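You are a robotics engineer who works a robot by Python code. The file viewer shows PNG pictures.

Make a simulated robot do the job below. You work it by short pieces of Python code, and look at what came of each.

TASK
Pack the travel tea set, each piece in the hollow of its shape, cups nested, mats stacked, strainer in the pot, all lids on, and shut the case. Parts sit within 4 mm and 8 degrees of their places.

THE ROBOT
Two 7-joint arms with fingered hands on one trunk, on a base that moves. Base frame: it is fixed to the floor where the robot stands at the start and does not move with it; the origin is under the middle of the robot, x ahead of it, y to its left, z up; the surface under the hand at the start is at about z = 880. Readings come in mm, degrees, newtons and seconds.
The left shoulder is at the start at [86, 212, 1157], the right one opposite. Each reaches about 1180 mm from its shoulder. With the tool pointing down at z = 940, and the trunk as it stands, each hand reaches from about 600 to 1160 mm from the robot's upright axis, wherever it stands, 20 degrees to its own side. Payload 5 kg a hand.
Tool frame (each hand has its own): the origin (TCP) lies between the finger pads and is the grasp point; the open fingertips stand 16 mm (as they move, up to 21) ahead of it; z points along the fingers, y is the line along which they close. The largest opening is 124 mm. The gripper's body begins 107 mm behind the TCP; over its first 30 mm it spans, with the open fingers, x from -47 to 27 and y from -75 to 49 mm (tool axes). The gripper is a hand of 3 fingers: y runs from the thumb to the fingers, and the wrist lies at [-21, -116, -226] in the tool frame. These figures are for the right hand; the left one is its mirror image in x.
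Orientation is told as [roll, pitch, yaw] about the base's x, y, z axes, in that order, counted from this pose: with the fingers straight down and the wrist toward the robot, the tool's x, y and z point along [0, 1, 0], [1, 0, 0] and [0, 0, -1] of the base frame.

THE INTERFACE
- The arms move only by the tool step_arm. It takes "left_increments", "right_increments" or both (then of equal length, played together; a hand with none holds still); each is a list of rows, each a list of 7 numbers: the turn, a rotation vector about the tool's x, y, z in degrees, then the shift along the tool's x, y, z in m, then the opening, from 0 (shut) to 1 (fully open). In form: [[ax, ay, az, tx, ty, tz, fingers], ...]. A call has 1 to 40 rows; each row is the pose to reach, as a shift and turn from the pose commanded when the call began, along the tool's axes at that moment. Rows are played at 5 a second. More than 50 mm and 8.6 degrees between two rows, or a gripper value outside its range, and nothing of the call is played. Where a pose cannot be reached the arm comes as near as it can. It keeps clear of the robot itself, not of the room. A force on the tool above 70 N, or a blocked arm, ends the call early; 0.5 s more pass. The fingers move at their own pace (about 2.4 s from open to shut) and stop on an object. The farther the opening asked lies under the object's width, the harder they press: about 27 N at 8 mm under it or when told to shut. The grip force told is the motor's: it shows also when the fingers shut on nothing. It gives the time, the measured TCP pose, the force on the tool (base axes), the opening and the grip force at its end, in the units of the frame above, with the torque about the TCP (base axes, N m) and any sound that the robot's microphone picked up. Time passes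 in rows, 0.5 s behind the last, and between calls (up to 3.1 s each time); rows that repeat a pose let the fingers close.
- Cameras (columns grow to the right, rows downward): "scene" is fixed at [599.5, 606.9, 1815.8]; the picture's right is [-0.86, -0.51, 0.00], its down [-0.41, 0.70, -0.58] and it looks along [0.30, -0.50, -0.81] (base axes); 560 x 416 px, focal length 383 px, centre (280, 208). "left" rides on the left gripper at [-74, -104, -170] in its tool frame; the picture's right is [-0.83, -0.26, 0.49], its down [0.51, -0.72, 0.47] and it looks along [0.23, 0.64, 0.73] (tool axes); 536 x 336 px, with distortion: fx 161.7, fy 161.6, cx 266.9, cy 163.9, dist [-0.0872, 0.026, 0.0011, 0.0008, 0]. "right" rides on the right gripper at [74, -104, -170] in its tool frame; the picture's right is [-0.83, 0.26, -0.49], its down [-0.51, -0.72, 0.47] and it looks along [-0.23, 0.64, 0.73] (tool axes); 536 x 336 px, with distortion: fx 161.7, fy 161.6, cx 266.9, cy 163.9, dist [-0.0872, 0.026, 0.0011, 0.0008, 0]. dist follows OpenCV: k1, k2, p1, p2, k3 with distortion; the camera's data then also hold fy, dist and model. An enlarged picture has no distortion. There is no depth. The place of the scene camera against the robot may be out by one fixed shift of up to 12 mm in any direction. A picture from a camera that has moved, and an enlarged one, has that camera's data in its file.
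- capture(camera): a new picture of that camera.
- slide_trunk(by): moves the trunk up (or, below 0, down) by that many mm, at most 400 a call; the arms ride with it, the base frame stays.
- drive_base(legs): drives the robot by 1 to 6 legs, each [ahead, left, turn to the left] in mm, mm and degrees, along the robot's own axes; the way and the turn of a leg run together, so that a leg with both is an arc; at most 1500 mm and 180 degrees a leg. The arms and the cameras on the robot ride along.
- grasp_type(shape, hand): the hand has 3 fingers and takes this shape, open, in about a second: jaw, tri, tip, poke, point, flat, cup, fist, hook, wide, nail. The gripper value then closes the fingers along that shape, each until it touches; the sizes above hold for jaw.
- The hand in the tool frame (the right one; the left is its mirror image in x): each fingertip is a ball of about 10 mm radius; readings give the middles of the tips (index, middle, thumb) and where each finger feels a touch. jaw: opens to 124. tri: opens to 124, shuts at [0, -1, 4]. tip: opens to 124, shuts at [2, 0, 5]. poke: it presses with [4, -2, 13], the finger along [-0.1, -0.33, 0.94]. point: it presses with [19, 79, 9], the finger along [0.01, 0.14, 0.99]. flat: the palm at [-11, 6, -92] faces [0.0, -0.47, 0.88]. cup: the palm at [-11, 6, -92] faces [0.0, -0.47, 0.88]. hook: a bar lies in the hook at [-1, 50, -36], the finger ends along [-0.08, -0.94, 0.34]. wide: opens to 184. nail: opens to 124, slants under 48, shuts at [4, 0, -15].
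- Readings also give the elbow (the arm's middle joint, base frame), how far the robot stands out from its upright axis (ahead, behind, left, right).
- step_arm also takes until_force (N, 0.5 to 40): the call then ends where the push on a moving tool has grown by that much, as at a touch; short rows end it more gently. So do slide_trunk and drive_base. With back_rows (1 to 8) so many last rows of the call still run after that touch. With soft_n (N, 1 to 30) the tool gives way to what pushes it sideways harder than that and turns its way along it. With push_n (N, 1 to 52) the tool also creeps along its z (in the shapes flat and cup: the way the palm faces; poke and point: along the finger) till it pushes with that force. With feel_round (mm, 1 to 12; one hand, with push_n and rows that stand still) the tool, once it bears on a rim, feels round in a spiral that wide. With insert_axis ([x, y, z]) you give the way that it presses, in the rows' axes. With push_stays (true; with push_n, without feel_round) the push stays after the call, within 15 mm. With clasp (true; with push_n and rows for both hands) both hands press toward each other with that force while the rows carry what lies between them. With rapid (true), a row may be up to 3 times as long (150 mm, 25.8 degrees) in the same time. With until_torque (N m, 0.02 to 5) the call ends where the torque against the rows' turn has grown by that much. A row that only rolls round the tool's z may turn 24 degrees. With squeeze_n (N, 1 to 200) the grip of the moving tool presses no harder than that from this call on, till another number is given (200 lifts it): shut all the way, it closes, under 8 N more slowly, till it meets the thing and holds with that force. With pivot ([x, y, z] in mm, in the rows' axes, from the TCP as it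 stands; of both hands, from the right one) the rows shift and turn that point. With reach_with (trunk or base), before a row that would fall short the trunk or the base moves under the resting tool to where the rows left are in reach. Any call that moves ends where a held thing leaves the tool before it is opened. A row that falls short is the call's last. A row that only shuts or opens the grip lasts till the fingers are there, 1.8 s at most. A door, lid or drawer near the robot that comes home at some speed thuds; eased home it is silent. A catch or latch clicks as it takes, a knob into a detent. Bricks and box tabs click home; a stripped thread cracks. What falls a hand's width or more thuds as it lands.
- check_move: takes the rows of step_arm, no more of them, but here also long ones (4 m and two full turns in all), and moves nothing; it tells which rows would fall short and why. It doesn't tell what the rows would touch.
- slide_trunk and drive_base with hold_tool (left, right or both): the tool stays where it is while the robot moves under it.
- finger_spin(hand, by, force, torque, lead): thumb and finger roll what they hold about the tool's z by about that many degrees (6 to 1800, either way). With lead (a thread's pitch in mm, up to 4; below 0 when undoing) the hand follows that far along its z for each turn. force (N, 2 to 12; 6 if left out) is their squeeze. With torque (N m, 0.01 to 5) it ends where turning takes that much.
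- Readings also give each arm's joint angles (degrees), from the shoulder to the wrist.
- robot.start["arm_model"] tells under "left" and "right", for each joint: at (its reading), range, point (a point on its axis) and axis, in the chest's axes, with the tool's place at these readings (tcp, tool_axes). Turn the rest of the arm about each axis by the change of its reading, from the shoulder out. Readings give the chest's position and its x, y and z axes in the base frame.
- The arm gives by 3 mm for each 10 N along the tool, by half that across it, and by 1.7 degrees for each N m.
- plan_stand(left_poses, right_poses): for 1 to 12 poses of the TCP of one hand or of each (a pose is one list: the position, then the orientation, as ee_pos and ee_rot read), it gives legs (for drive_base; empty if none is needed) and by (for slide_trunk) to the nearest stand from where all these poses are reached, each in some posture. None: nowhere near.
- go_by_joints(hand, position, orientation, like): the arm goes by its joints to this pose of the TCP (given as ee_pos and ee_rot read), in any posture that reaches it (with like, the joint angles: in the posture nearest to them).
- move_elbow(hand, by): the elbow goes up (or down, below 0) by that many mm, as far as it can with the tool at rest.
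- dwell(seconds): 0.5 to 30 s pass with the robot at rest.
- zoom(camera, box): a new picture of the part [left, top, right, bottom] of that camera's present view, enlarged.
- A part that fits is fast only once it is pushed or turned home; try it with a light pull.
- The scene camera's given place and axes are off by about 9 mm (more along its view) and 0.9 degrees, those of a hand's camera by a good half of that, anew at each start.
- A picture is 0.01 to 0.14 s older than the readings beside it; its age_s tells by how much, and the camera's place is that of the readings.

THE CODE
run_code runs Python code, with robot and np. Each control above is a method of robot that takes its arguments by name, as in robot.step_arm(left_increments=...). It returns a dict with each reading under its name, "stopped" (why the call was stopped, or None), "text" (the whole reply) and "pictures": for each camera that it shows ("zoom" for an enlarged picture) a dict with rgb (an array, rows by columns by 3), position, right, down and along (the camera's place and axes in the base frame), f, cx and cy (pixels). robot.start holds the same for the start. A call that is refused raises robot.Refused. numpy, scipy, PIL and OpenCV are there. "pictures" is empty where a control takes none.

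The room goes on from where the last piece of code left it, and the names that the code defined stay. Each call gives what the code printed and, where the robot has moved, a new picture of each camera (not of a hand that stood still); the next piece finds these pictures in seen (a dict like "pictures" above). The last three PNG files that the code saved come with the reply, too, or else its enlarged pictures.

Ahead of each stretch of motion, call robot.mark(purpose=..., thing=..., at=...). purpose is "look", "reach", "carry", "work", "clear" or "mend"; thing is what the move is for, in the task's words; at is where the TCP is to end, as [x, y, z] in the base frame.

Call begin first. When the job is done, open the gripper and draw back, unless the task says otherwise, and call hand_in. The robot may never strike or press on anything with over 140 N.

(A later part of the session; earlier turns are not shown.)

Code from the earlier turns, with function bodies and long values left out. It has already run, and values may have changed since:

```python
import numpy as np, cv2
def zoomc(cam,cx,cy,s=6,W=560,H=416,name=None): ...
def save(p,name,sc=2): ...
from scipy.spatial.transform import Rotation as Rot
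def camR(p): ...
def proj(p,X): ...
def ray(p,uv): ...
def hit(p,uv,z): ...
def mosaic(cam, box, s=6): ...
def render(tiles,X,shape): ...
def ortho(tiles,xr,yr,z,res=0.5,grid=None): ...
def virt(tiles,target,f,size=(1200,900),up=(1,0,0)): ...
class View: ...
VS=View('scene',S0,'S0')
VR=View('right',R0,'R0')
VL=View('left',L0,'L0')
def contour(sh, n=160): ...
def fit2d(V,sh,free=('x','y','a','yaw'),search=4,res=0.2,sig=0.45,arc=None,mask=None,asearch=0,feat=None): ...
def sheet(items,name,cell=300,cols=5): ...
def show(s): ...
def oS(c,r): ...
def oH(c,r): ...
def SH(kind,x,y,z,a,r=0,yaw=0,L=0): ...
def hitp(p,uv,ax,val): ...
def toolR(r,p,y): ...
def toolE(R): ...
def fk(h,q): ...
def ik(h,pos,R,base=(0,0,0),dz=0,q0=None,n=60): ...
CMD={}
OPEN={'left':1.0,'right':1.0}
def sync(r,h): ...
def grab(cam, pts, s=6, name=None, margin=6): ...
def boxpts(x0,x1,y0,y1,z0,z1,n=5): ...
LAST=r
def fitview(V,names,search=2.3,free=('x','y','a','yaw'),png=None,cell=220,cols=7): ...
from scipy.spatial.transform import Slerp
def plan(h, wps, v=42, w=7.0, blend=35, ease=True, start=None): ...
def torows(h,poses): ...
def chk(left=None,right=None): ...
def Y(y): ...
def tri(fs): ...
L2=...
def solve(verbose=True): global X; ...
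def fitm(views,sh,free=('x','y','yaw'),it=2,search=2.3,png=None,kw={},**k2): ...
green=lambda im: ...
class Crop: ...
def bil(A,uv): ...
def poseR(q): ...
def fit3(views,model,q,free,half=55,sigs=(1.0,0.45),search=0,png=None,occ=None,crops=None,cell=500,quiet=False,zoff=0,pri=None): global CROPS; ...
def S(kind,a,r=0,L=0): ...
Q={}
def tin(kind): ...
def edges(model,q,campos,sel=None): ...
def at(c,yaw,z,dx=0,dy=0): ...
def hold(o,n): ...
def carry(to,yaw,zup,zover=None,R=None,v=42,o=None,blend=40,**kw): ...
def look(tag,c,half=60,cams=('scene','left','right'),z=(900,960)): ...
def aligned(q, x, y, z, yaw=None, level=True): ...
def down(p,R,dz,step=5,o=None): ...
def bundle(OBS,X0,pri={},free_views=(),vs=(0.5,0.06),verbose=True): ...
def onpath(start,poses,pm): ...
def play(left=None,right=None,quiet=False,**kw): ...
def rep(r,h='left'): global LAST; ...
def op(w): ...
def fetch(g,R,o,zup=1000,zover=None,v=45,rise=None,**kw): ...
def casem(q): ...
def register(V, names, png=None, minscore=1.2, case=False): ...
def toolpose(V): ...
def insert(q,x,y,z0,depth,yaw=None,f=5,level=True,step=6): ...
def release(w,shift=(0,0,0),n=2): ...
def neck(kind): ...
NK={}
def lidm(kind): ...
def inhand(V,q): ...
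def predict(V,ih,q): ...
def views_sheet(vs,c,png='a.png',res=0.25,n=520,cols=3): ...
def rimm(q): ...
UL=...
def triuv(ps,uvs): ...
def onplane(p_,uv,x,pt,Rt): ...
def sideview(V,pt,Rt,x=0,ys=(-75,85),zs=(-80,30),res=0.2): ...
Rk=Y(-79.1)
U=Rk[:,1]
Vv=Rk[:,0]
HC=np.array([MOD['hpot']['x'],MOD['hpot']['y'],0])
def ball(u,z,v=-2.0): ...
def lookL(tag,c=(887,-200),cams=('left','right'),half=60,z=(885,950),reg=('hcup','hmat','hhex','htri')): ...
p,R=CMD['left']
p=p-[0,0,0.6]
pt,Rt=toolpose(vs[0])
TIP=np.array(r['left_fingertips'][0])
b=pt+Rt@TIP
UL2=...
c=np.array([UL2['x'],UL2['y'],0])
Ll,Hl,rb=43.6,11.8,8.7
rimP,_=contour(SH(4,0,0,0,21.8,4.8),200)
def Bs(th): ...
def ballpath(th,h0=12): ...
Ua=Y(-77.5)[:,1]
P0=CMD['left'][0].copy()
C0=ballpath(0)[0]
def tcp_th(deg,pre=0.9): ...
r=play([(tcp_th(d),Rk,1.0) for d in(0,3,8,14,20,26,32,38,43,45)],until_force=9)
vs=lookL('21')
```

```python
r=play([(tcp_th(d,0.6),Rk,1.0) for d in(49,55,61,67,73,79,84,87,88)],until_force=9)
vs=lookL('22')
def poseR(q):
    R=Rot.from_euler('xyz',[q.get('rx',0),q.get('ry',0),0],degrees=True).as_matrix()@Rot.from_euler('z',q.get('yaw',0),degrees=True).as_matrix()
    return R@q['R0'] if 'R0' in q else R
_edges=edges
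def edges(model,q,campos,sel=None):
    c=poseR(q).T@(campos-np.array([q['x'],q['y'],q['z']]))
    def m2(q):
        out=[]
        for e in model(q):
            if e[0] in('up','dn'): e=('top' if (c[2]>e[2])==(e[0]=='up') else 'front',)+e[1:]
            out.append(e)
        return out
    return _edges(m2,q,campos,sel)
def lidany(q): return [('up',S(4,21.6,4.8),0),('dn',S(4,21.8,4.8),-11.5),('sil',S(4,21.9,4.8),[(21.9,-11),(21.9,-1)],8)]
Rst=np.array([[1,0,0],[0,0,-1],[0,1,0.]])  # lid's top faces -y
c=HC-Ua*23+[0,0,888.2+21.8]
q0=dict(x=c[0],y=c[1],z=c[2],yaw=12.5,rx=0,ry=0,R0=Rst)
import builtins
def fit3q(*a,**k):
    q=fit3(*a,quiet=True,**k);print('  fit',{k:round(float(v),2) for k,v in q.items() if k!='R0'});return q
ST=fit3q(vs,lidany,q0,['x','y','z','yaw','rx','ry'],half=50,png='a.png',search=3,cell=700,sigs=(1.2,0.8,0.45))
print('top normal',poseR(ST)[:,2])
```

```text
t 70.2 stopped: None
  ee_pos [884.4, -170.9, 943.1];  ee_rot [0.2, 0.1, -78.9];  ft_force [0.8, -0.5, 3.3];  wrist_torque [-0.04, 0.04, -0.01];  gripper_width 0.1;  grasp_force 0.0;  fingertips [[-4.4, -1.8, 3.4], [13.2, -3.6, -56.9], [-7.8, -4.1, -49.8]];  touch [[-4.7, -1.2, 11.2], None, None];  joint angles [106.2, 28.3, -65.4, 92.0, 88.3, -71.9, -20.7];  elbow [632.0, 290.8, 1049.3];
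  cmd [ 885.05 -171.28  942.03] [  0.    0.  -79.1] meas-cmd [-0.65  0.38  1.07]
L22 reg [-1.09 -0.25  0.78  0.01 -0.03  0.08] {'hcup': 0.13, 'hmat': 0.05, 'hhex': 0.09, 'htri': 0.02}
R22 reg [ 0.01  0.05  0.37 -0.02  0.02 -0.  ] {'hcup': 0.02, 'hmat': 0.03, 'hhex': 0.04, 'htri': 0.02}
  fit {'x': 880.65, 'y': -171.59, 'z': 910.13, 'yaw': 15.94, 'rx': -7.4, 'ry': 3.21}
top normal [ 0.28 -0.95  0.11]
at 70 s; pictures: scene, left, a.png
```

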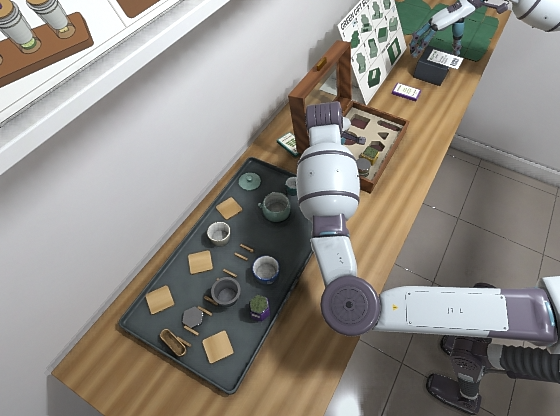

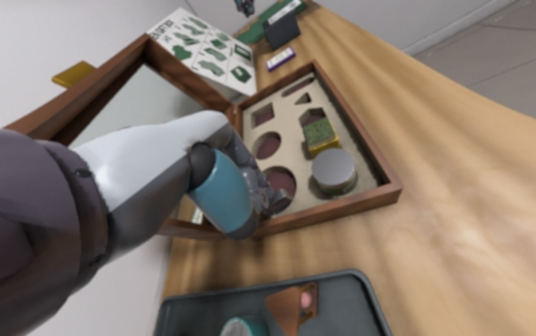

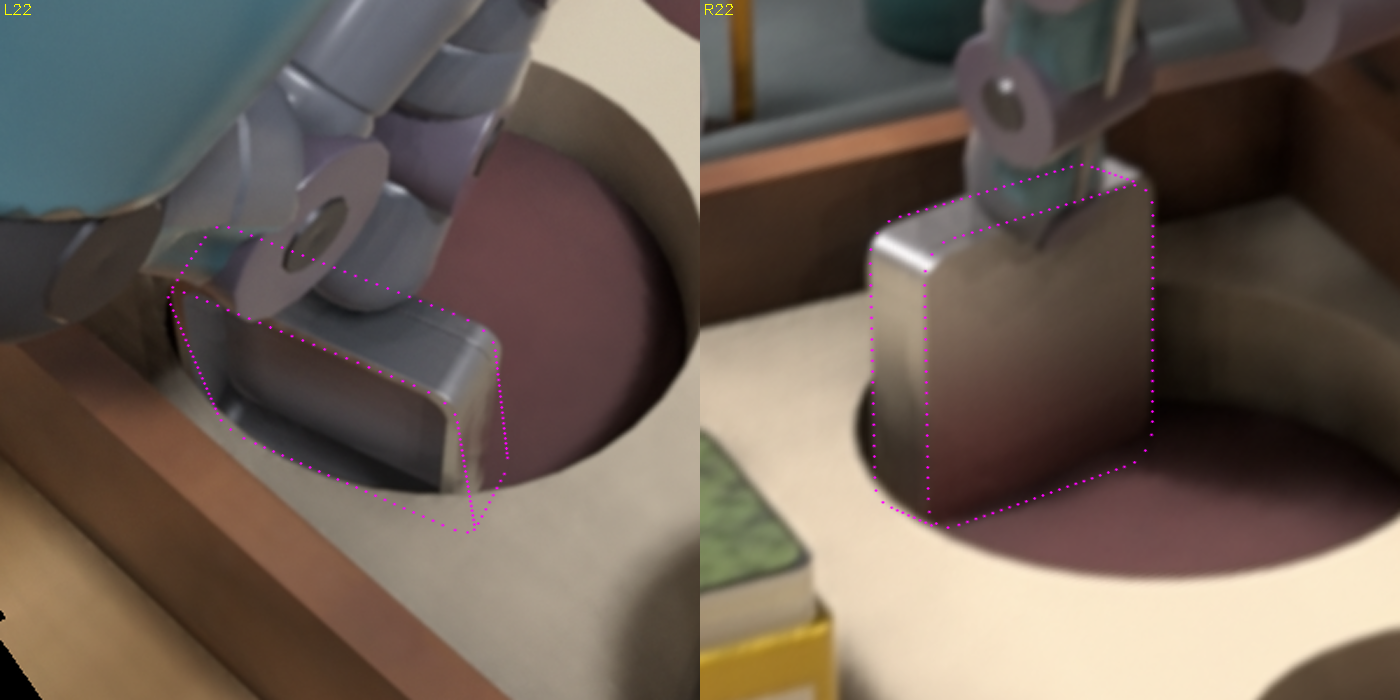

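```python
best=None
ST=fit3q(vs,lidany,dict(q0,yaw=14),['x','y','yaw'],crops=CROPS,search=0,sigs=(1.2,0.8,0.45))
ST2=fit3q(vs,lidany,ST,['x','y','z','yaw','rx','ry'],crops=CROPS,png='a.png',cell=700,sigs=(0.45,))
```

```text
fit {'x': 881.5, 'y': -169.45, 'z': 910.0, 'yaw': 14.22, 'rx': 0.0, 'ry': 0.0}
  fit {'x': 881.51, 'y': -169.28, 'z': 909.52, 'yaw': 14.23, 'rx': 0.03, 'ry': -0.07}
at 70 s; pictures: a.png
```

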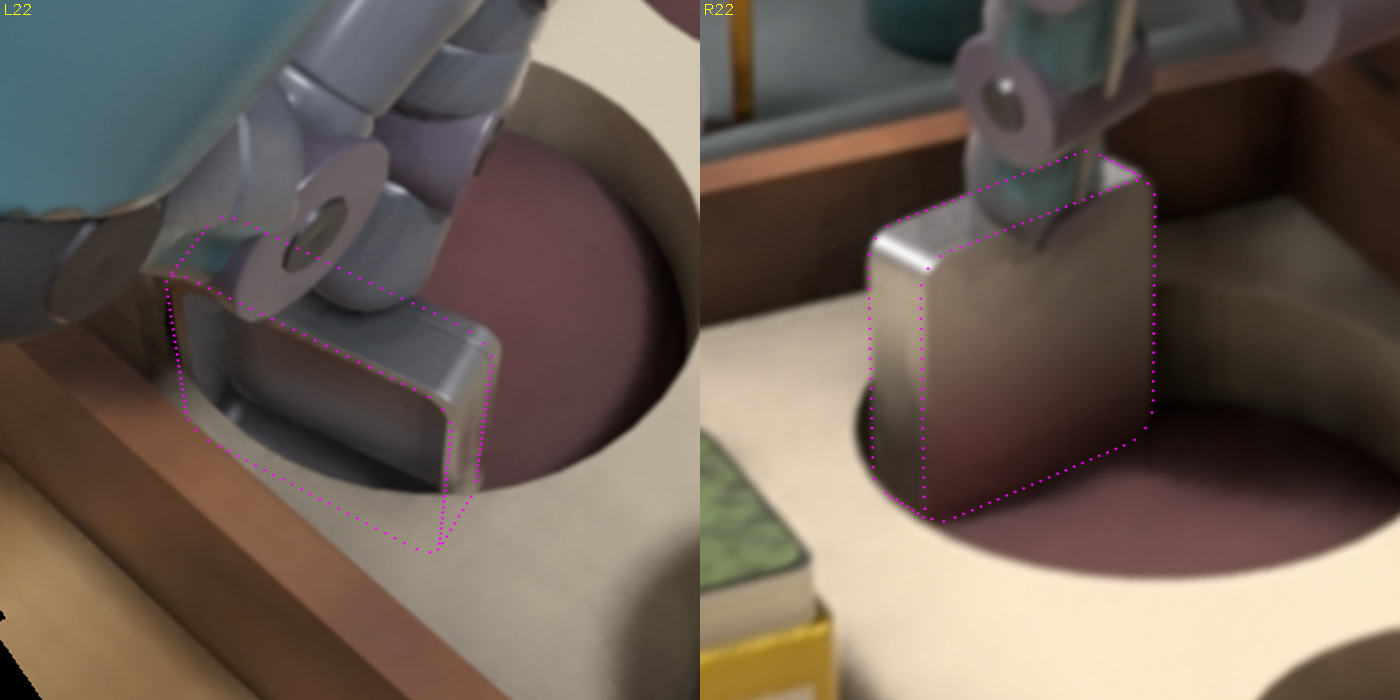

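```python
BASE=(121.2,-118.5,0);qn=LAST['left_joint angles']
Rl=poseR(ST2);SC=np.array([ST2['x'],ST2['y'],ST2['z']])
pin=SC+Rl@[0,0,-5.0];pin[2]=921.5
for tl in(35,40,45,50):
    R=toolR(tl,0,14.2);g=pin-R@[-1,0,4.5]
    for q0_ in(qn,[130,10,-60,90,40,-110,90],[150,20,-40,80,30,-110,60]):
        qq,e,m_,W=ik('left',g,R,BASE,q0=q0_,n=150);print(tl,qq,'e%.1f'%e,m_.min().round(1),W[3],W[5])
R=toolR(45,0,14.2);g=pin-R@[-1,0,4.5]
p=CMD['left'][0]
chk(plan('left',[(p+[0,0,30],None),(g-R[:,2]*60,R),(g,R)]))
```

```text
35 [ 140.13    3.3  -116.3    88.37   72.88  -99.74   83.71] e0.0 15.3 [ 669.32   88.44 1287.29] [ 795.97 -303.   1122.73]
35 [ 140.13    3.3  -116.3    88.37   72.88  -99.74   83.71] e0.0 15.3 [ 669.32   88.44 1287.29] [ 795.97 -303.   1122.73]
35 [ 140.13    3.3  -116.3    88.37   72.88  -99.74   83.71] e0.0 15.3 [ 669.32   88.44 1287.29] [ 795.97 -303.   1122.73]
40 [ 140.59    0.34 -118.62   85.73   74.3  -101.51   81.02] e0.0 13.5 [ 667.84   64.29 1289.46] [ 800.17 -319.58 1112.06]
40 [ 140.59    0.34 -118.62   85.73   74.3  -101.51   81.02] e0.0 13.5 [ 667.84   64.29 1289.46] [ 800.17 -319.58 1112.06]
40 [ 140.59    0.34 -118.62   85.73   74.3  -101.51   81.02] e0.0 13.5 [ 667.84   64.29 1289.46] [ 800.17 -319.58 1112.06]
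45 [ 140.73   -2.54 -120.85   83.07   75.4  -103.37   78.17] e0.0 11.6 [ 665.97   41.05 1288.87] [ 804.12 -335.2  1099.94]
45 [ 140.73   -2.54 -120.85   83.07   75.4  -103.37   78.17] e0.0 11.6 [ 665.97   41.05 1288.87] [ 804.12 -335.2  1099.94]
45 [ 140.73   -2.54 -120.85   83.07   75.4  -103.37   78.17] e0.0 11.6 [ 665.97   41.05 1288.87] [ 804.12 -335.2  1099.94]
50 [ 140.58   -5.28 -123.     80.42   76.12 -105.33   75.17] e0.0 9.7 [ 663.85   18.99 1285.62] [ 807.8  -349.73 1086.46]
50 [ 140.58   -5.28 -123.     80.42   76.12 -105.33   75.17] e0.0 9.7 [ 663.85   18.99 1285.62] [ 807.8  -349.73 1086.46]
50 [ 140.58   -5.28 -123.     80.42   76.12 -105.33   75.17] e0.0 9.7 [ 663.85   18.99 1285.62] [ 807.8  -349.73 1086.46]
every row is in reach
left fingertips at the last pose, as now bent (base frame): [[880.0, -168.0, 919.0], [884.0, -197.0, 974.0], [887.0, -207.0, 955.0]]
at 70 s; pictures: scene
```

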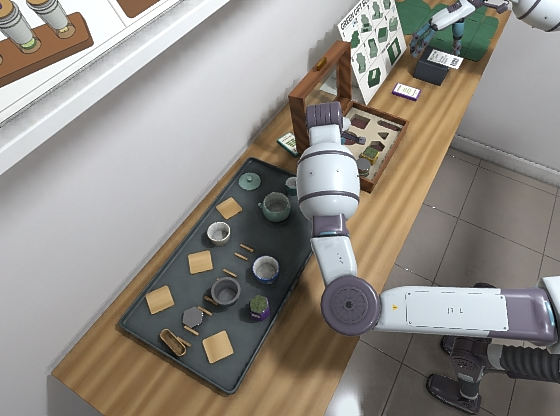

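```python
Rg=toolR(45,0,14.2);g=pin-Rg@[-1,0,4.5]
p=CMD['left'][0];pre=g-Rg[:,2]*70
robot.mark(purpose='mend',thing='the square lid',at=g.tolist())
rows=[(p+[0,0,2],Rk,1.0),(p+[0,0,7],Rk,1.0)]+plan('left',[(p+[0,-5,35],None),(pre,Rg)],start=(p+[0,0,7],Rk),blend=15)
r=play(rows)
r=robot.grasp_type(shape='tip',hand='left');OPEN['left']=1.0;rep(r)
r=play(plan('left',[(g-Rg[:,2]*55,Rg,op(50)),(g-Rg[:,2]*30,Rg,op(50))],v=12)+[(g-Rg[:,2]*30,Rg,op(50))]*2)
vs=lookL('23',reg=('hcup','hmat','hhex','htri'))
pt,Rt=toolpose(vs[0]);print(pt,toolE(Rt))
ST3=fit3q(vs,lidany,ST2,['x','y','z','yaw'],half=60,png='a.png',cell=700,sigs=(0.7,0.45))
```

```text
t 74.5 stopped: None
  ee_pos [892.8, -215.1, 974.5];  ee_rot [45.3, 0.0, 14.4];  ft_force [-0.8, 0.6, 0.5];  wrist_torque [-0.02, 0.02, -0.03];  gripper_width 0.1;  grasp_force 0.1;  fingertips [[-4.7, 0.5, 3.7], [13.2, -3.6, -56.9], [-7.8, -4.1, -49.8]];  touch None;  joint angles [132.9, -3.9, -105.7, 74.8, 62.9, -115.5, 68.9];  elbow [675.0, 27.2, 1238.2];
  cmd [ 893.03 -214.82  974.89] [45.   0.  14.2] meas-cmd [-0.23 -0.28 -0.39]
t 75.4 stopped: None
  ee_pos [892.9, -215.3, 974.3];  ee_rot [45.3, 0.1, 14.3];  ft_force [-0.1, -1.1, 0.7];  wrist_torque [0.03, 0.0, -0.02];  gripper_width 113.1;  grasp_force 0.0;  fingertips [[-1.1, 58.9, 7.1], [13.2, -3.6, -56.9], [-0.2, -67.6, 3.3]];  touch None;  joint angles [132.9, -3.8, -105.7, 75.0, 62.8, -115.5, 69.0];  elbow [676.0, 28.8, 1236.1];
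  cmd [ 893.03 -214.82  974.89] [45.   0.  14.2] meas-cmd [-0.13 -0.48 -0.59]
t 77.3 stopped: None
  ee_pos [886.5, -186.8, 945.6];  ee_rot [45.3, 0.1, 14.3];  ft_force [0.5, 0.6, 0.7];  wrist_torque [-0.03, 0.01, -0.01];  gripper_width 50.6;  grasp_force 0.1;  fingertips [[-0.7, 34.5, 4.7], [12.8, -4.3, -57.7], [-0.3, -35.8, 3.9]];  touch None;  joint angles [134.4, -1.2, -109.7, 79.9, 65.7, -112.8, 72.9];  elbow [680.0, 51.3, 1239.8];
  cmd [ 886.09 -187.4   946.6 ] [45.   0.  14.2] meas-cmd [ 0.41  0.6  -1.  ]
L23 reg [-0.79  1.15 -0.22 -0.04 -0.02 -0.02] {'hcup': 0.07, 'hhex': 0.06}
R23 reg [ 0.36  0.29 -0.19 -0.02  0.03 -0.01] {'hmat': 0.06, 'hhex': 0.04, 'htri': 0.06}
[ 884.89 -186.47  947.08] [45.49 -0.09 14.37]
  fit {'x': 880.97, 'y': -170.21, 'z': 910.44, 'yaw': 16.47, 'rx': 0.03, 'ry': -0.07}
at 77 s; pictures: scene, left, a.png
```

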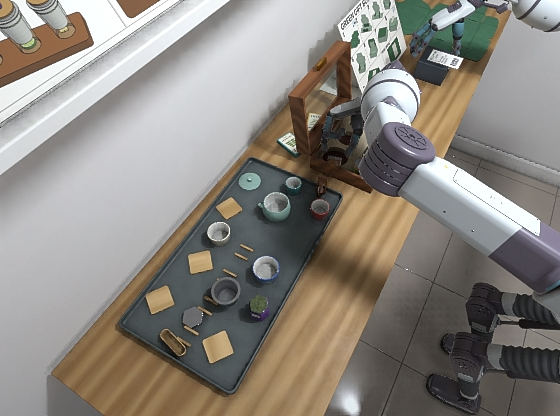

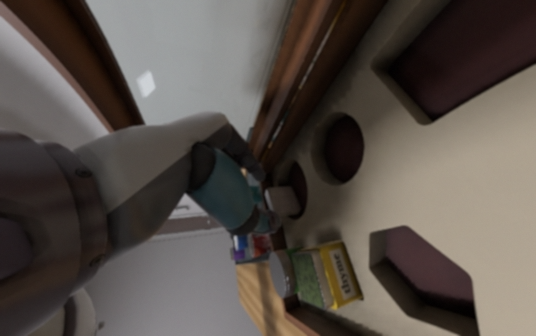

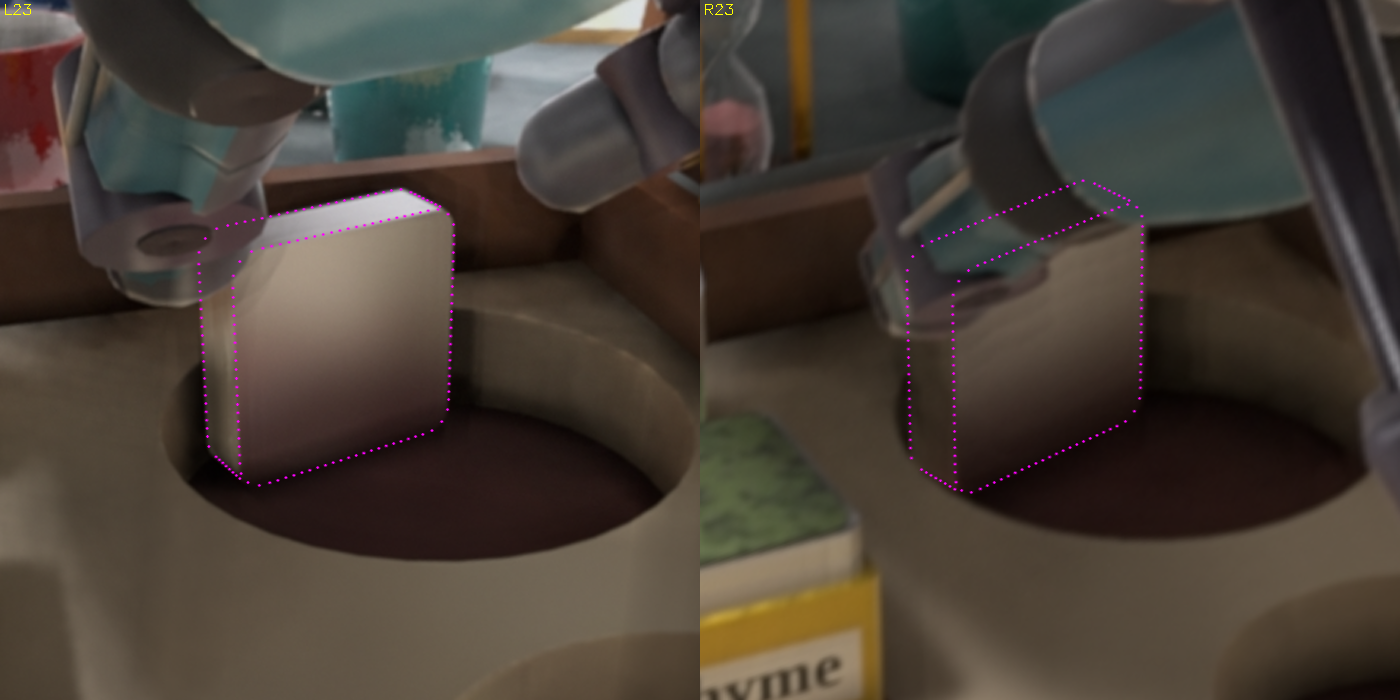

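```python
Rg=toolR(45,0,14.6);pin2=pin+[0.2,-0.4,0];g=pin2-Rg@[-0.5,-0.2,4.3]
r=play(plan('left',[(g,Rg,op(50))],v=6),until_force=4)
if not r['stopped']:
    r=play(hold(0.0,2),squeeze_n=9)
    vs=lookL('24',cams=('left',),reg=('hcup','hmat','hhex'))
    pt,Rt=toolpose(vs[0]);print(pt,toolE(Rt))
    ST3=fit3q(vs,lidany,ST2,['x','y','z','yaw'],half=50,png='a.png',cell=700,sigs=(0.7,0.45))
    for t_ in r['left_touch']:
        if t_: print('touch on lid',poseR(ST2).T@(pt+Rt@t_-SC))
```

```text
t 79.1 stopped: None
  ee_pos [882.0, -167.4, 924.1];  ee_rot [45.3, 0.0, 14.3];  ft_force [0.2, 0.3, 0.1];  wrist_torque [-0.03, -0.01, -0.01];  gripper_width 51.5;  grasp_force 0.0;  fingertips [[0.3, 35.2, 4.7], [12.8, -4.3, -57.7], [1.0, -35.6, 2.5]];  touch None;  joint angles [135.5, -0.2, -114.3, 82.6, 68.3, -109.3, 76.0];  elbow [675.5, 58.1, 1251.3];
  cmd [ 881.35 -167.39  924.89] [45.   0.  14.6] meas-cmd [ 0.65 -0.01 -0.79]
t 80.4 stopped: None
  ee_pos [881.0, -166.9, 923.6];  ee_rot [45.3, 0.0, 14.3];  ft_force [0.6, -0.5, -0.3];  wrist_torque [-0.04, 0.03, 0.01];  gripper_width 41.5;  grasp_force 9.3;  fingertips [[-1.0, 28.4, 4.1], [12.6, -5.2, -60.8], [0.2, -29.7, 2.5]];  touch [[-1.3, 21.5, 4.9], None, [0.0, -20.6, 3.2]];  joint angles [135.5, -0.1, -114.2, 82.8, 68.3, -109.3, 76.0];  elbow [675.5, 58.1, 1251.3];
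  cmd [ 881.35 -167.39  924.89] [45.   0.  14.6] meas-cmd [-0.35  0.49 -1.29]
L24 reg [-2.05  0.78 -1.81 -0.04 -0.03 -0.04] {'hcup': 0.12, 'hhex': 0.1}
[ 880.28 -167.05  926.  ] [45.66 -0.25 14.27]
  fit {'x': 881.87, 'y': -169.94, 'z': 911.0, 'yaw': 14.54, 'rx': 0.03, 'ry': -0.07}
touch on lid [20.89 12.19 -5.08]
touch on lid [-21.21  14.18  -4.74]
at 80 s; pictures: scene, left, a.png
```

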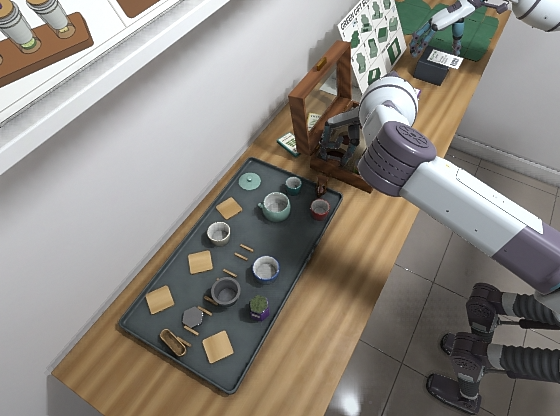

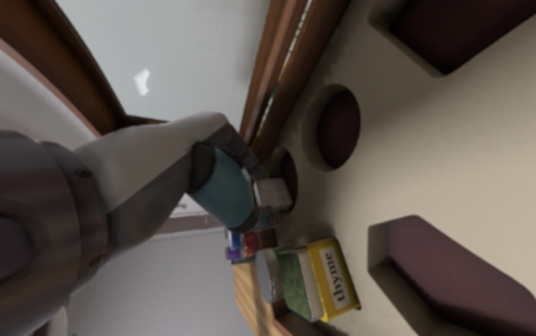

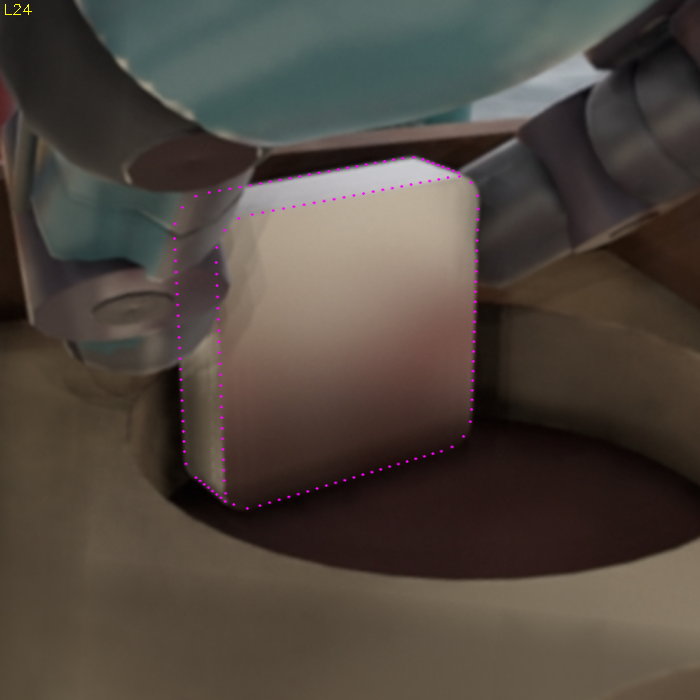

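```python
IH=inhand(vs[0],ST3)
p,R=CMD['left'];IHc=(R.T@(SC-p),R.T@poseR(ST2))
n=NK['s']
def tcp_for(IHc,c,Robj): R=Robj@IHc[1].T;return np.array(c)-R@IHc[0],R
pe,Re=tcp_for(IHc,(n['x'],n['y'],960.5),poseR(dict(yaw=n['yaw'])));print(pe,toolE(Re))
robot.mark(purpose='mend',thing='the square lid',at=(pe-[0,0,12]).tolist())
mid=Slerp([0,1],Rot.from_matrix([R,Re]))
rows=plan('left',[(p+[0.5,-2,30],None),(p+[-15,-15,68],mid(0.3).as_matrix()),(pe+[0,0,28],Re),(pe,Re)],v=22,w=7,blend=15)
if 'every row is in reach' in chk(rows):
    r=play(rows)
    vs=lookL('25',(n['x'],n['y']),z=(905,975),cams=('scene','left','right'),reg=('hcup','hmat','hhex','htri','hscoop'))
    q0=dict(x=n['x'],y=n['y'],z=960.5,yaw=n['yaw'],rx=0,ry=0)
    q=fit3q(vs[1:],lidany,q0,['x','y','z','rx','ry','yaw'],zoff=-8,half=45,search=3,png='a.png',cell=700,sigs=(1.2,0.8,0.45))
```

```text
[ 792.46 -221.64  958.62] [-45.01   0.37   0.08]
every row is in reach
left fingertips at the last pose, as now bent (base frame): [[821.0, -224.0, 956.0], [788.0, -169.0, 992.0], [762.0, -223.0, 956.0]]
t 84.4 stopped: None
  ee_pos [792.0, -221.5, 957.7];  ee_rot [-44.7, 0.4, 0.2];  ft_force [-0.1, -0.2, 0.4];  wrist_torque [0.02, 0.02, -0.02];  gripper_width 41.5;  grasp_force 9.5;  fingertips [[-1.0, 28.4, 4.1], [13.7, -3.1, -70.5], [0.2, -29.7, 2.5]];  touch [[-1.3, 20.8, 4.7], None, [0.2, -21.1, 2.6]];  joint angles [114.4, 41.9, -88.8, 124.4, 40.5, -50.6, 114.2];  elbow [581.5, 383.7, 1107.5];
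  cmd [ 792.46 -221.64  958.62] [-45.01   0.37   0.08] meas-cmd [-0.46  0.14 -0.92]
L25 reg [-0.05  0.52 -0.14 -0.01  0.02 -0.07] {'hcup': 0.11, 'hmat': 0.05, 'hhex': 0.13, 'htri': 0.07, 'hscoop': 0.09}
R25 reg [ 0.16 -0.22  0.67 -0.04  0.01 -0.04] {'hcup': 0.01, 'hmat': 0.05, 'hhex': 0.05, 'htri': 0.06, 'hscoop': 0.21}
  fit {'x': 792.46, 'y': -236.39, 'z': 961.21, 'yaw': -0.18, 'rx': 0.58, 'ry': 0.72}
at 84 s; pictures: scene, left, a.png
```

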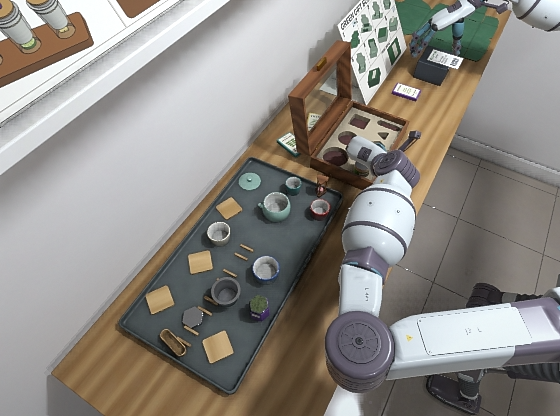

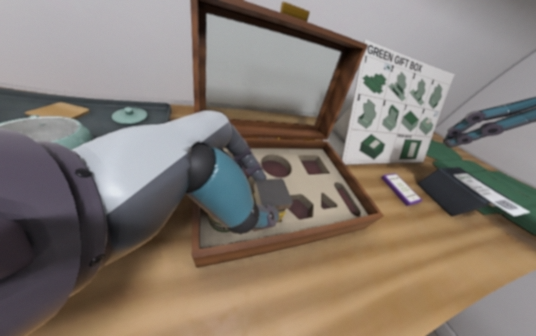

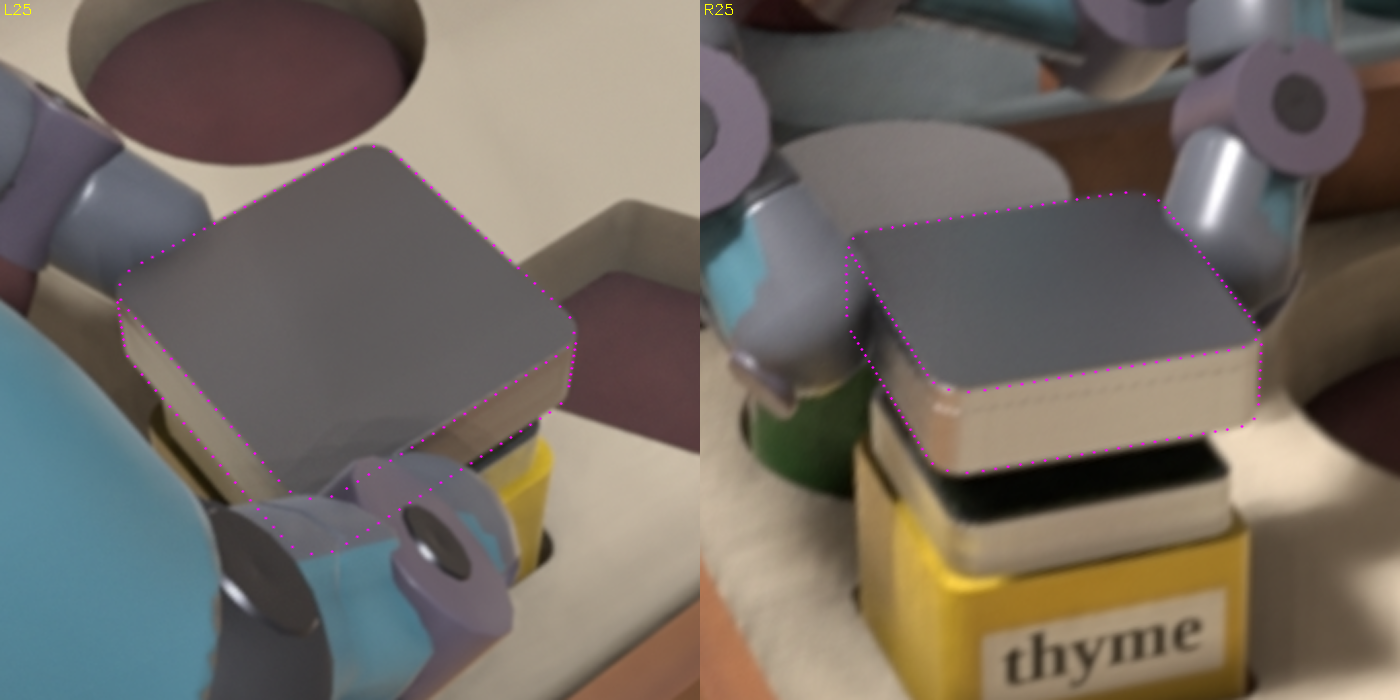

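```python
r=insert(q,n['x'],n['y'],955,11,yaw=n['yaw'],f=3,step=2.75)
vs=lookL('26',(n['x'],n['y']),z=(905,965),reg=('hcup','hmat','hhex','htri'))
q=fit3q(vs,lidany,dict(q,x=n['x'],y=n['y'],z=955-(pe[2]-6.2-CMD['left'][0][2])+0.5,rx=0,ry=0),['x','y','z','rx','ry','yaw'],zoff=-8,half=45,search=1.5,png='a.png',cell=700,sigs=(1.0,0.45))
```

```text
t 86.3 stopped: None
  ee_pos [792.1, -220.5, 942.3];  ee_rot [-45.4, -0.1, 0.1];  ft_force [0.8, 0.7, 2.4];  wrist_torque [0.0, -0.02, 0.0];  gripper_width 41.5;  grasp_force 9.0;  fingertips [[-1.0, 28.4, 4.1], [13.7, -3.1, -70.5], [0.4, -29.3, 3.6]];  touch [[-0.7, 21.7, 3.9], None, [0.1, -20.9, 2.9]];  joint angles [113.0, 42.0, -89.3, 124.3, 37.5, -49.5, 115.3];  elbow [578.2, 385.9, 1095.9];
  cmd [ 792.1  -222.3   941.26] [-45.6   -0.35   0.42] meas-cmd [-0.    1.8   1.04]
  piece now at z 944.0
L26 reg [ 0.91  0.78 -0.53 -0.01  0.03  0.01] {'hcup': 0.08, 'hmat': 0.08, 'hhex': 0.04, 'htri': 0.05}
R26 reg [ 0.11  0.08  0.4  -0.02  0.02 -0.  ] {'hcup': 0.01, 'hmat': 0.0, 'hhex': 0.03, 'htri': 0.03}
  fit {'x': 792.17, 'y': -236.63, 'z': 945.6, 'yaw': -0.17, 'rx': -0.8, 'ry': 0.28}
at 86 s; pictures: scene, left, a.png
```

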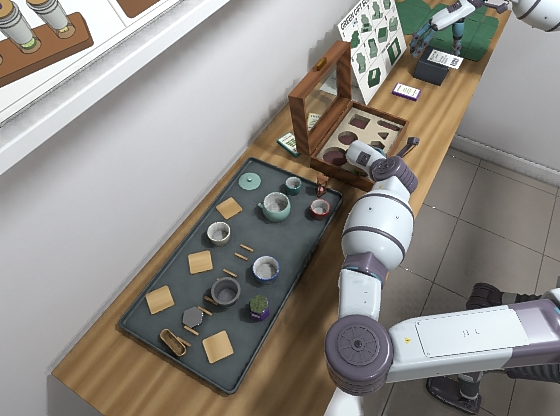

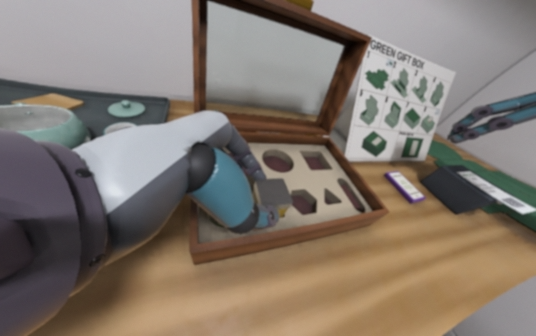

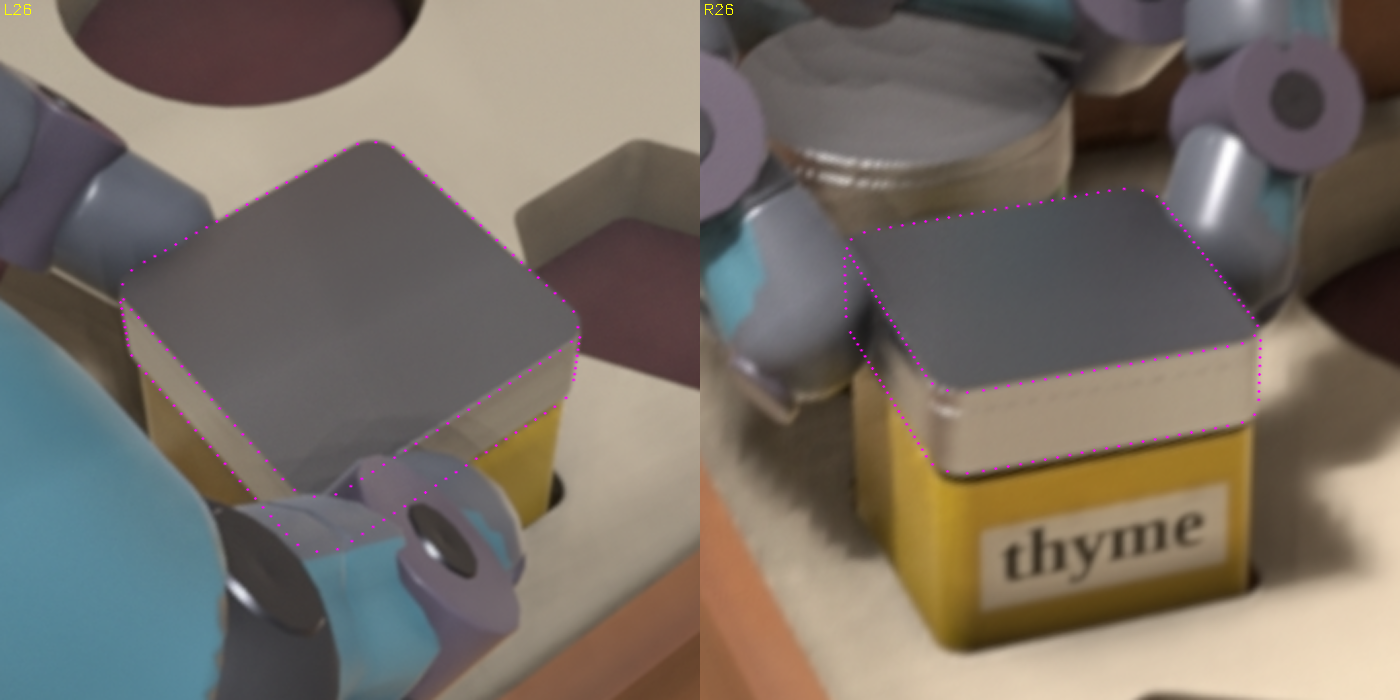

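```python
r=release(50,(0,0.7,0))
p,R=CMD['left'];top=np.array([792.2,-236.7,945.5])
robot.mark(purpose='work',thing='the square lid',at=(top+[0,0,13]).tolist())
r=play(plan('left',[(p+[0,0,24],None,None),(top+[0,0,32],toolR(-10,0,0),0.0),(top+[0,0,21],Y(0),0.0)],v=14,blend=8)+[(top+[0,0,21],Y(0),0.0)],squeeze_n=12)
r=play(down(*CMD['left'],22,2.5),until_force=19)
```

```text
t 88.0 stopped: None
  ee_pos [793.0, -221.3, 941.5];  ee_rot [-45.4, 0.0, 0.1];  ft_force [-0.4, 0.0, 0.1];  wrist_torque [0.01, 0.03, 0.0];  gripper_width 51.2;  grasp_force 0.0;  fingertips [[0.6, 34.5, 4.7], [13.0, -5.2, -58.1], [-0.1, -36.1, 2.4]];  touch None;  joint angles [112.9, 42.1, -89.3, 124.2, 37.5, -49.4, 115.2];  elbow [580.9, 386.3, 1096.0];
  cmd [ 792.8  -222.29  941.26] [-45.6   -0.35   0.42] meas-cmd [0.2  0.99 0.24]
t 90.7 stopped: None
  ee_pos [793.0, -235.8, 966.8];  ee_rot [0.1, 0.1, -0.1];  ft_force [-0.4, -0.1, -0.3];  wrist_torque [-0.02, 0.0, 0.0];  gripper_width 0.0;  grasp_force 12.2;  fingertips [[-3.6, 5.4, 5.5], [13.2, -4.8, -60.0], [0.2, -8.8, 2.2]];  touch None;  joint angles [134.7, 20.0, -98.7, 113.8, 61.9, -84.5, 96.9];  elbow [660.3, 224.2, 1255.6];
  cmd [ 792.2 -236.7  966.5] [0. 0. 0.] meas-cmd [0.8 0.9 0.3]
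t 92.8 stopped: stopped in row 8 (left hand): the force on the tool changed by as much as was asked; the commanded pose now lies on the row's line, as far along as the tool got
  ee_pos [792.2, -237.5, 960.0];  ee_rot [0.0, -0.1, 0.1];  ft_force [1.9, -0.1, 2.2];  wrist_torque [0.04, 0.04, 0.02];  gripper_width 0.0;  grasp_force 12.0;  fingertips [[-3.6, 5.4, 5.5], [12.6, -3.3, -69.0], [0.7, -9.0, 3.8]];  touch None;  joint angles [133.8, 19.9, -98.6, 113.9, 60.8, -84.8, 97.2];  elbow [658.5, 223.6, 1247.2];
  cmd [ 792.2 -236.7  960. ] [0. 0. 0.] meas-cmd [ 0.  -0.8  0. ]
  | heard: snap
at 93 s; pictures: scene, left
```

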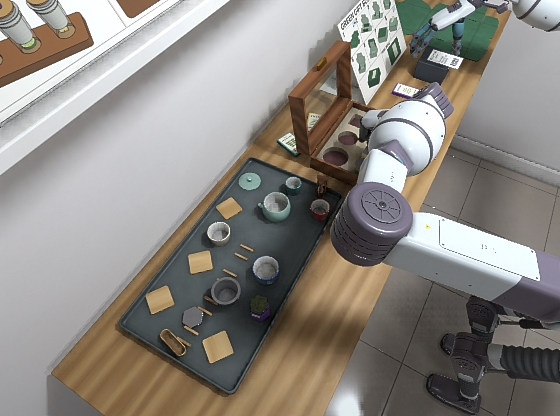

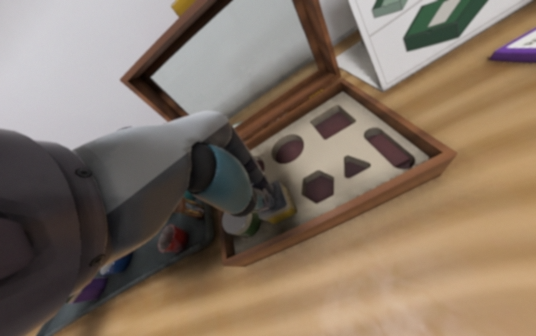

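```python
Q['hextin']=fit3([VS,VR,VL,L2],tin(6),dict(Q['hextin'],x=823.5,y=350.5,z=886.6,an=20.7,at=19.4,hs=43.8),['x','y','z','yaw'],zoff=27,half=48,search=1.5)
q=Q['hextin'];g=at((q['x'],q['y']),q['yaw'],929.5,dx=-0.4,dy=-0.4)
robot.mark(purpose='reach',thing='the hexagonal tin',at=g.tolist())
r=fetch(g,Y(q['yaw']),op(55),1000,995)
L27=grab('left',boxpts(800,1110,110,500,886,940),5,'L27');register(L27,['matB','matC','strainer'])
qg=fit3([L27],tin(6),q,['x','y'],zoff=27,half=48,png='a.png')
print(inhand(L27,q)[0])
```

```text
fit {'x': 823.27, 'y': 350.15, 'z': 886.59, 'yaw': -17.33, 'a': 22.48, 'r': 4, 'hs': 43.8, 'h': 52.2, 'an': 20.7, 'rn': 3.5, 'at': 19.4} scores [1.75 1.55 1.36 1.55]
t 97.0 stopped: None
  ee_pos [823.0, 349.2, 939.9];  ee_rot [0.0, -1.0, -17.2];  ft_force [-0.6, 0.5, -2.0];  wrist_torque [-0.05, -0.05, 0.02];  gripper_width 49.7;  grasp_force 0.0;  fingertips [[-0.4, 38.1, 4.4], [11.4, -4.1, -56.7], [-0.1, -36.3, 4.1]];  touch [None, None, [0.1, -30.3, 13.8]];  joint angles [131.2, 82.6, -99.9, 108.0, 84.4, -51.1, 10.4];  elbow [304.2, 565.1, 1171.1];
  cmd [823.77 350.41 929.5 ] [  0.     0.   -17.33] meas-cmd [-0.77 -1.21 10.4 ]
L27 reg [ 0.36  2.41 -2.27  0.01  0.05 -0.12] {'matB': 0.15, 'matC': 0.12}
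  fit {'x': 824.59, 'y': 348.18, 'z': 886.59, 'yaw': -17.33, 'a': 22.48, 'r': 4, 'hs': 43.8, 'h': 52.2, 'an': 20.7, 'rn': 3.5, 'at': 19.4} scores [0.67]
[-1.67  2.78 44.33]
at 97 s; pictures: scene, left, a.png
```

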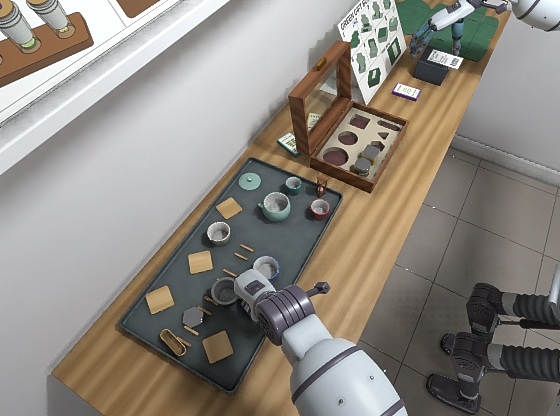

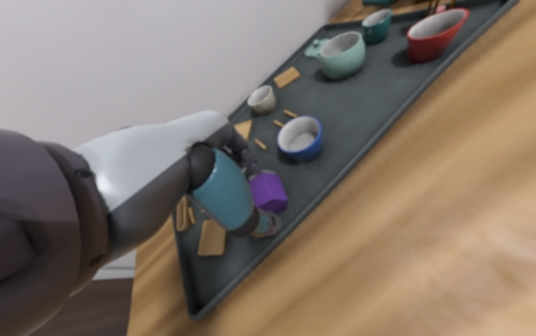

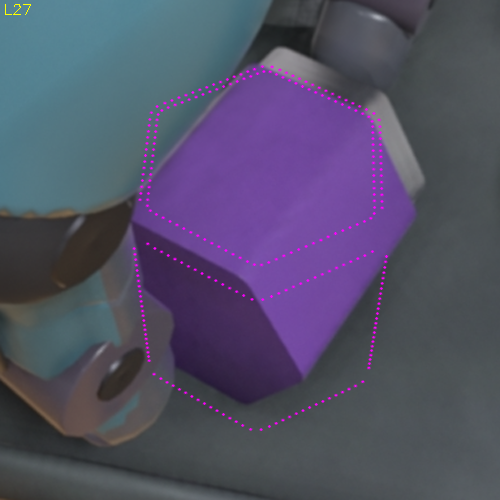

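```python
print(r['text'])
r2=robot.dwell(seconds=0.5);rep(r2)
S28=grab('scene',boxpts(780,960,290,420,886,950),6,'S28');L28=grab('left',boxpts(790,1110,110,500,886,940),6,'L28');register(L28,['matB','matC','matD'])
views_sheet([S28,L28],(835,347,910),res=0.22,n=750)
print(toolpose(L28)[0],toolE(toolpose(L28)[1]))
```

```text
time: 97.0
left_ee_pos: [823.0, 349.2, 939.9]
left_ee_rot: [0.0, -1.0, -17.2]
left_ft_force: [-0.6, 0.5, -2.0]
left_wrist_torque: [-0.05, -0.05, 0.02]
left_gripper_width: 49.7
left_grasp_force: 0.0
left_shape: tip
left_fingertips: [[-0.4, 38.1, 4.4], [11.4, -4.1, -56.7], [-0.1, -36.3, 4.1]]
left_touch: [-, -, [0.1, -30.3, 13.8]]
left_joint angles: [131.2, 82.6, -99.9, 108.0, 84.4, -51.1, 10.4]
left_elbow: [304.2, 565.1, 1171.1]
right_ee_pos: [765.4, -684.9, 1040.7]
right_ee_rot: [0.0, 0.1, 31.9]
right_ft_force: [-0.3, 0.2, 0.1]
right_wrist_torque: [0.09, -0.08, 0.0]
right_gripper_width: 123.5
right_grasp_force: 0.1
right_shape: jaw
right_fingertips: [[9.2, 71.1, 4.5], [-15.7, 72.0, 5.2], [0.2, -71.9, 2.0]]
right_joint angles: [95.9, 88.5, -50.5, 99.4, 104.9, -68.8, -22.1]
right_elbow: [252.8, -808.2, 1163.9]
left joints allow a turn about the tool's z of: [180.0, -160.0]
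trunk travel left (down, up): [-353.0, 210.0]
robot x, y, heading: [121.0, -118.7, 0.0]
stands out: [767.0, 284.0, 758.0, 781.0]
chest position: [188.1, -119.7, 1172.9]
chest axes: [[0.8465, 0.0002, -0.5324], [0.0005, 1.0, 0.0013], [0.5324, -0.0013, 0.8465]]
t 97.7 stopped: None
  ee_pos [824.0, 350.4, 930.8];  ee_rot [0.3, 0.0, -17.2];  ft_force [0.3, -1.1, -1.1];  wrist_torque [-0.02, 0.0, -0.02];  gripper_width 58.6;  grasp_force 0.1;  fingertips [[0.4, 37.0, 4.7], [11.4, -4.1, -56.7], [-0.7, -40.0, 4.6]];  touch None;  joint angles [131.0, 82.3, -100.2, 107.9, 84.1, -51.6, 10.6];  elbow [305.4, 561.0, 1172.4];
  cmd [823.77 350.41 929.5 ] [  0.     0.   -17.33] meas-cmd [ 0.23 -0.01  1.3 ]
L28 reg [-0.97  0.8  -0.51  0.03  0.01  0.07] {'matB': 0.44, 'matC': 0.21, 'matD': 0.1}
[823.45 351.33 931.73] [  0.44  -0.06 -17.15]
at 98 s; pictures: scene, left, a.png
```

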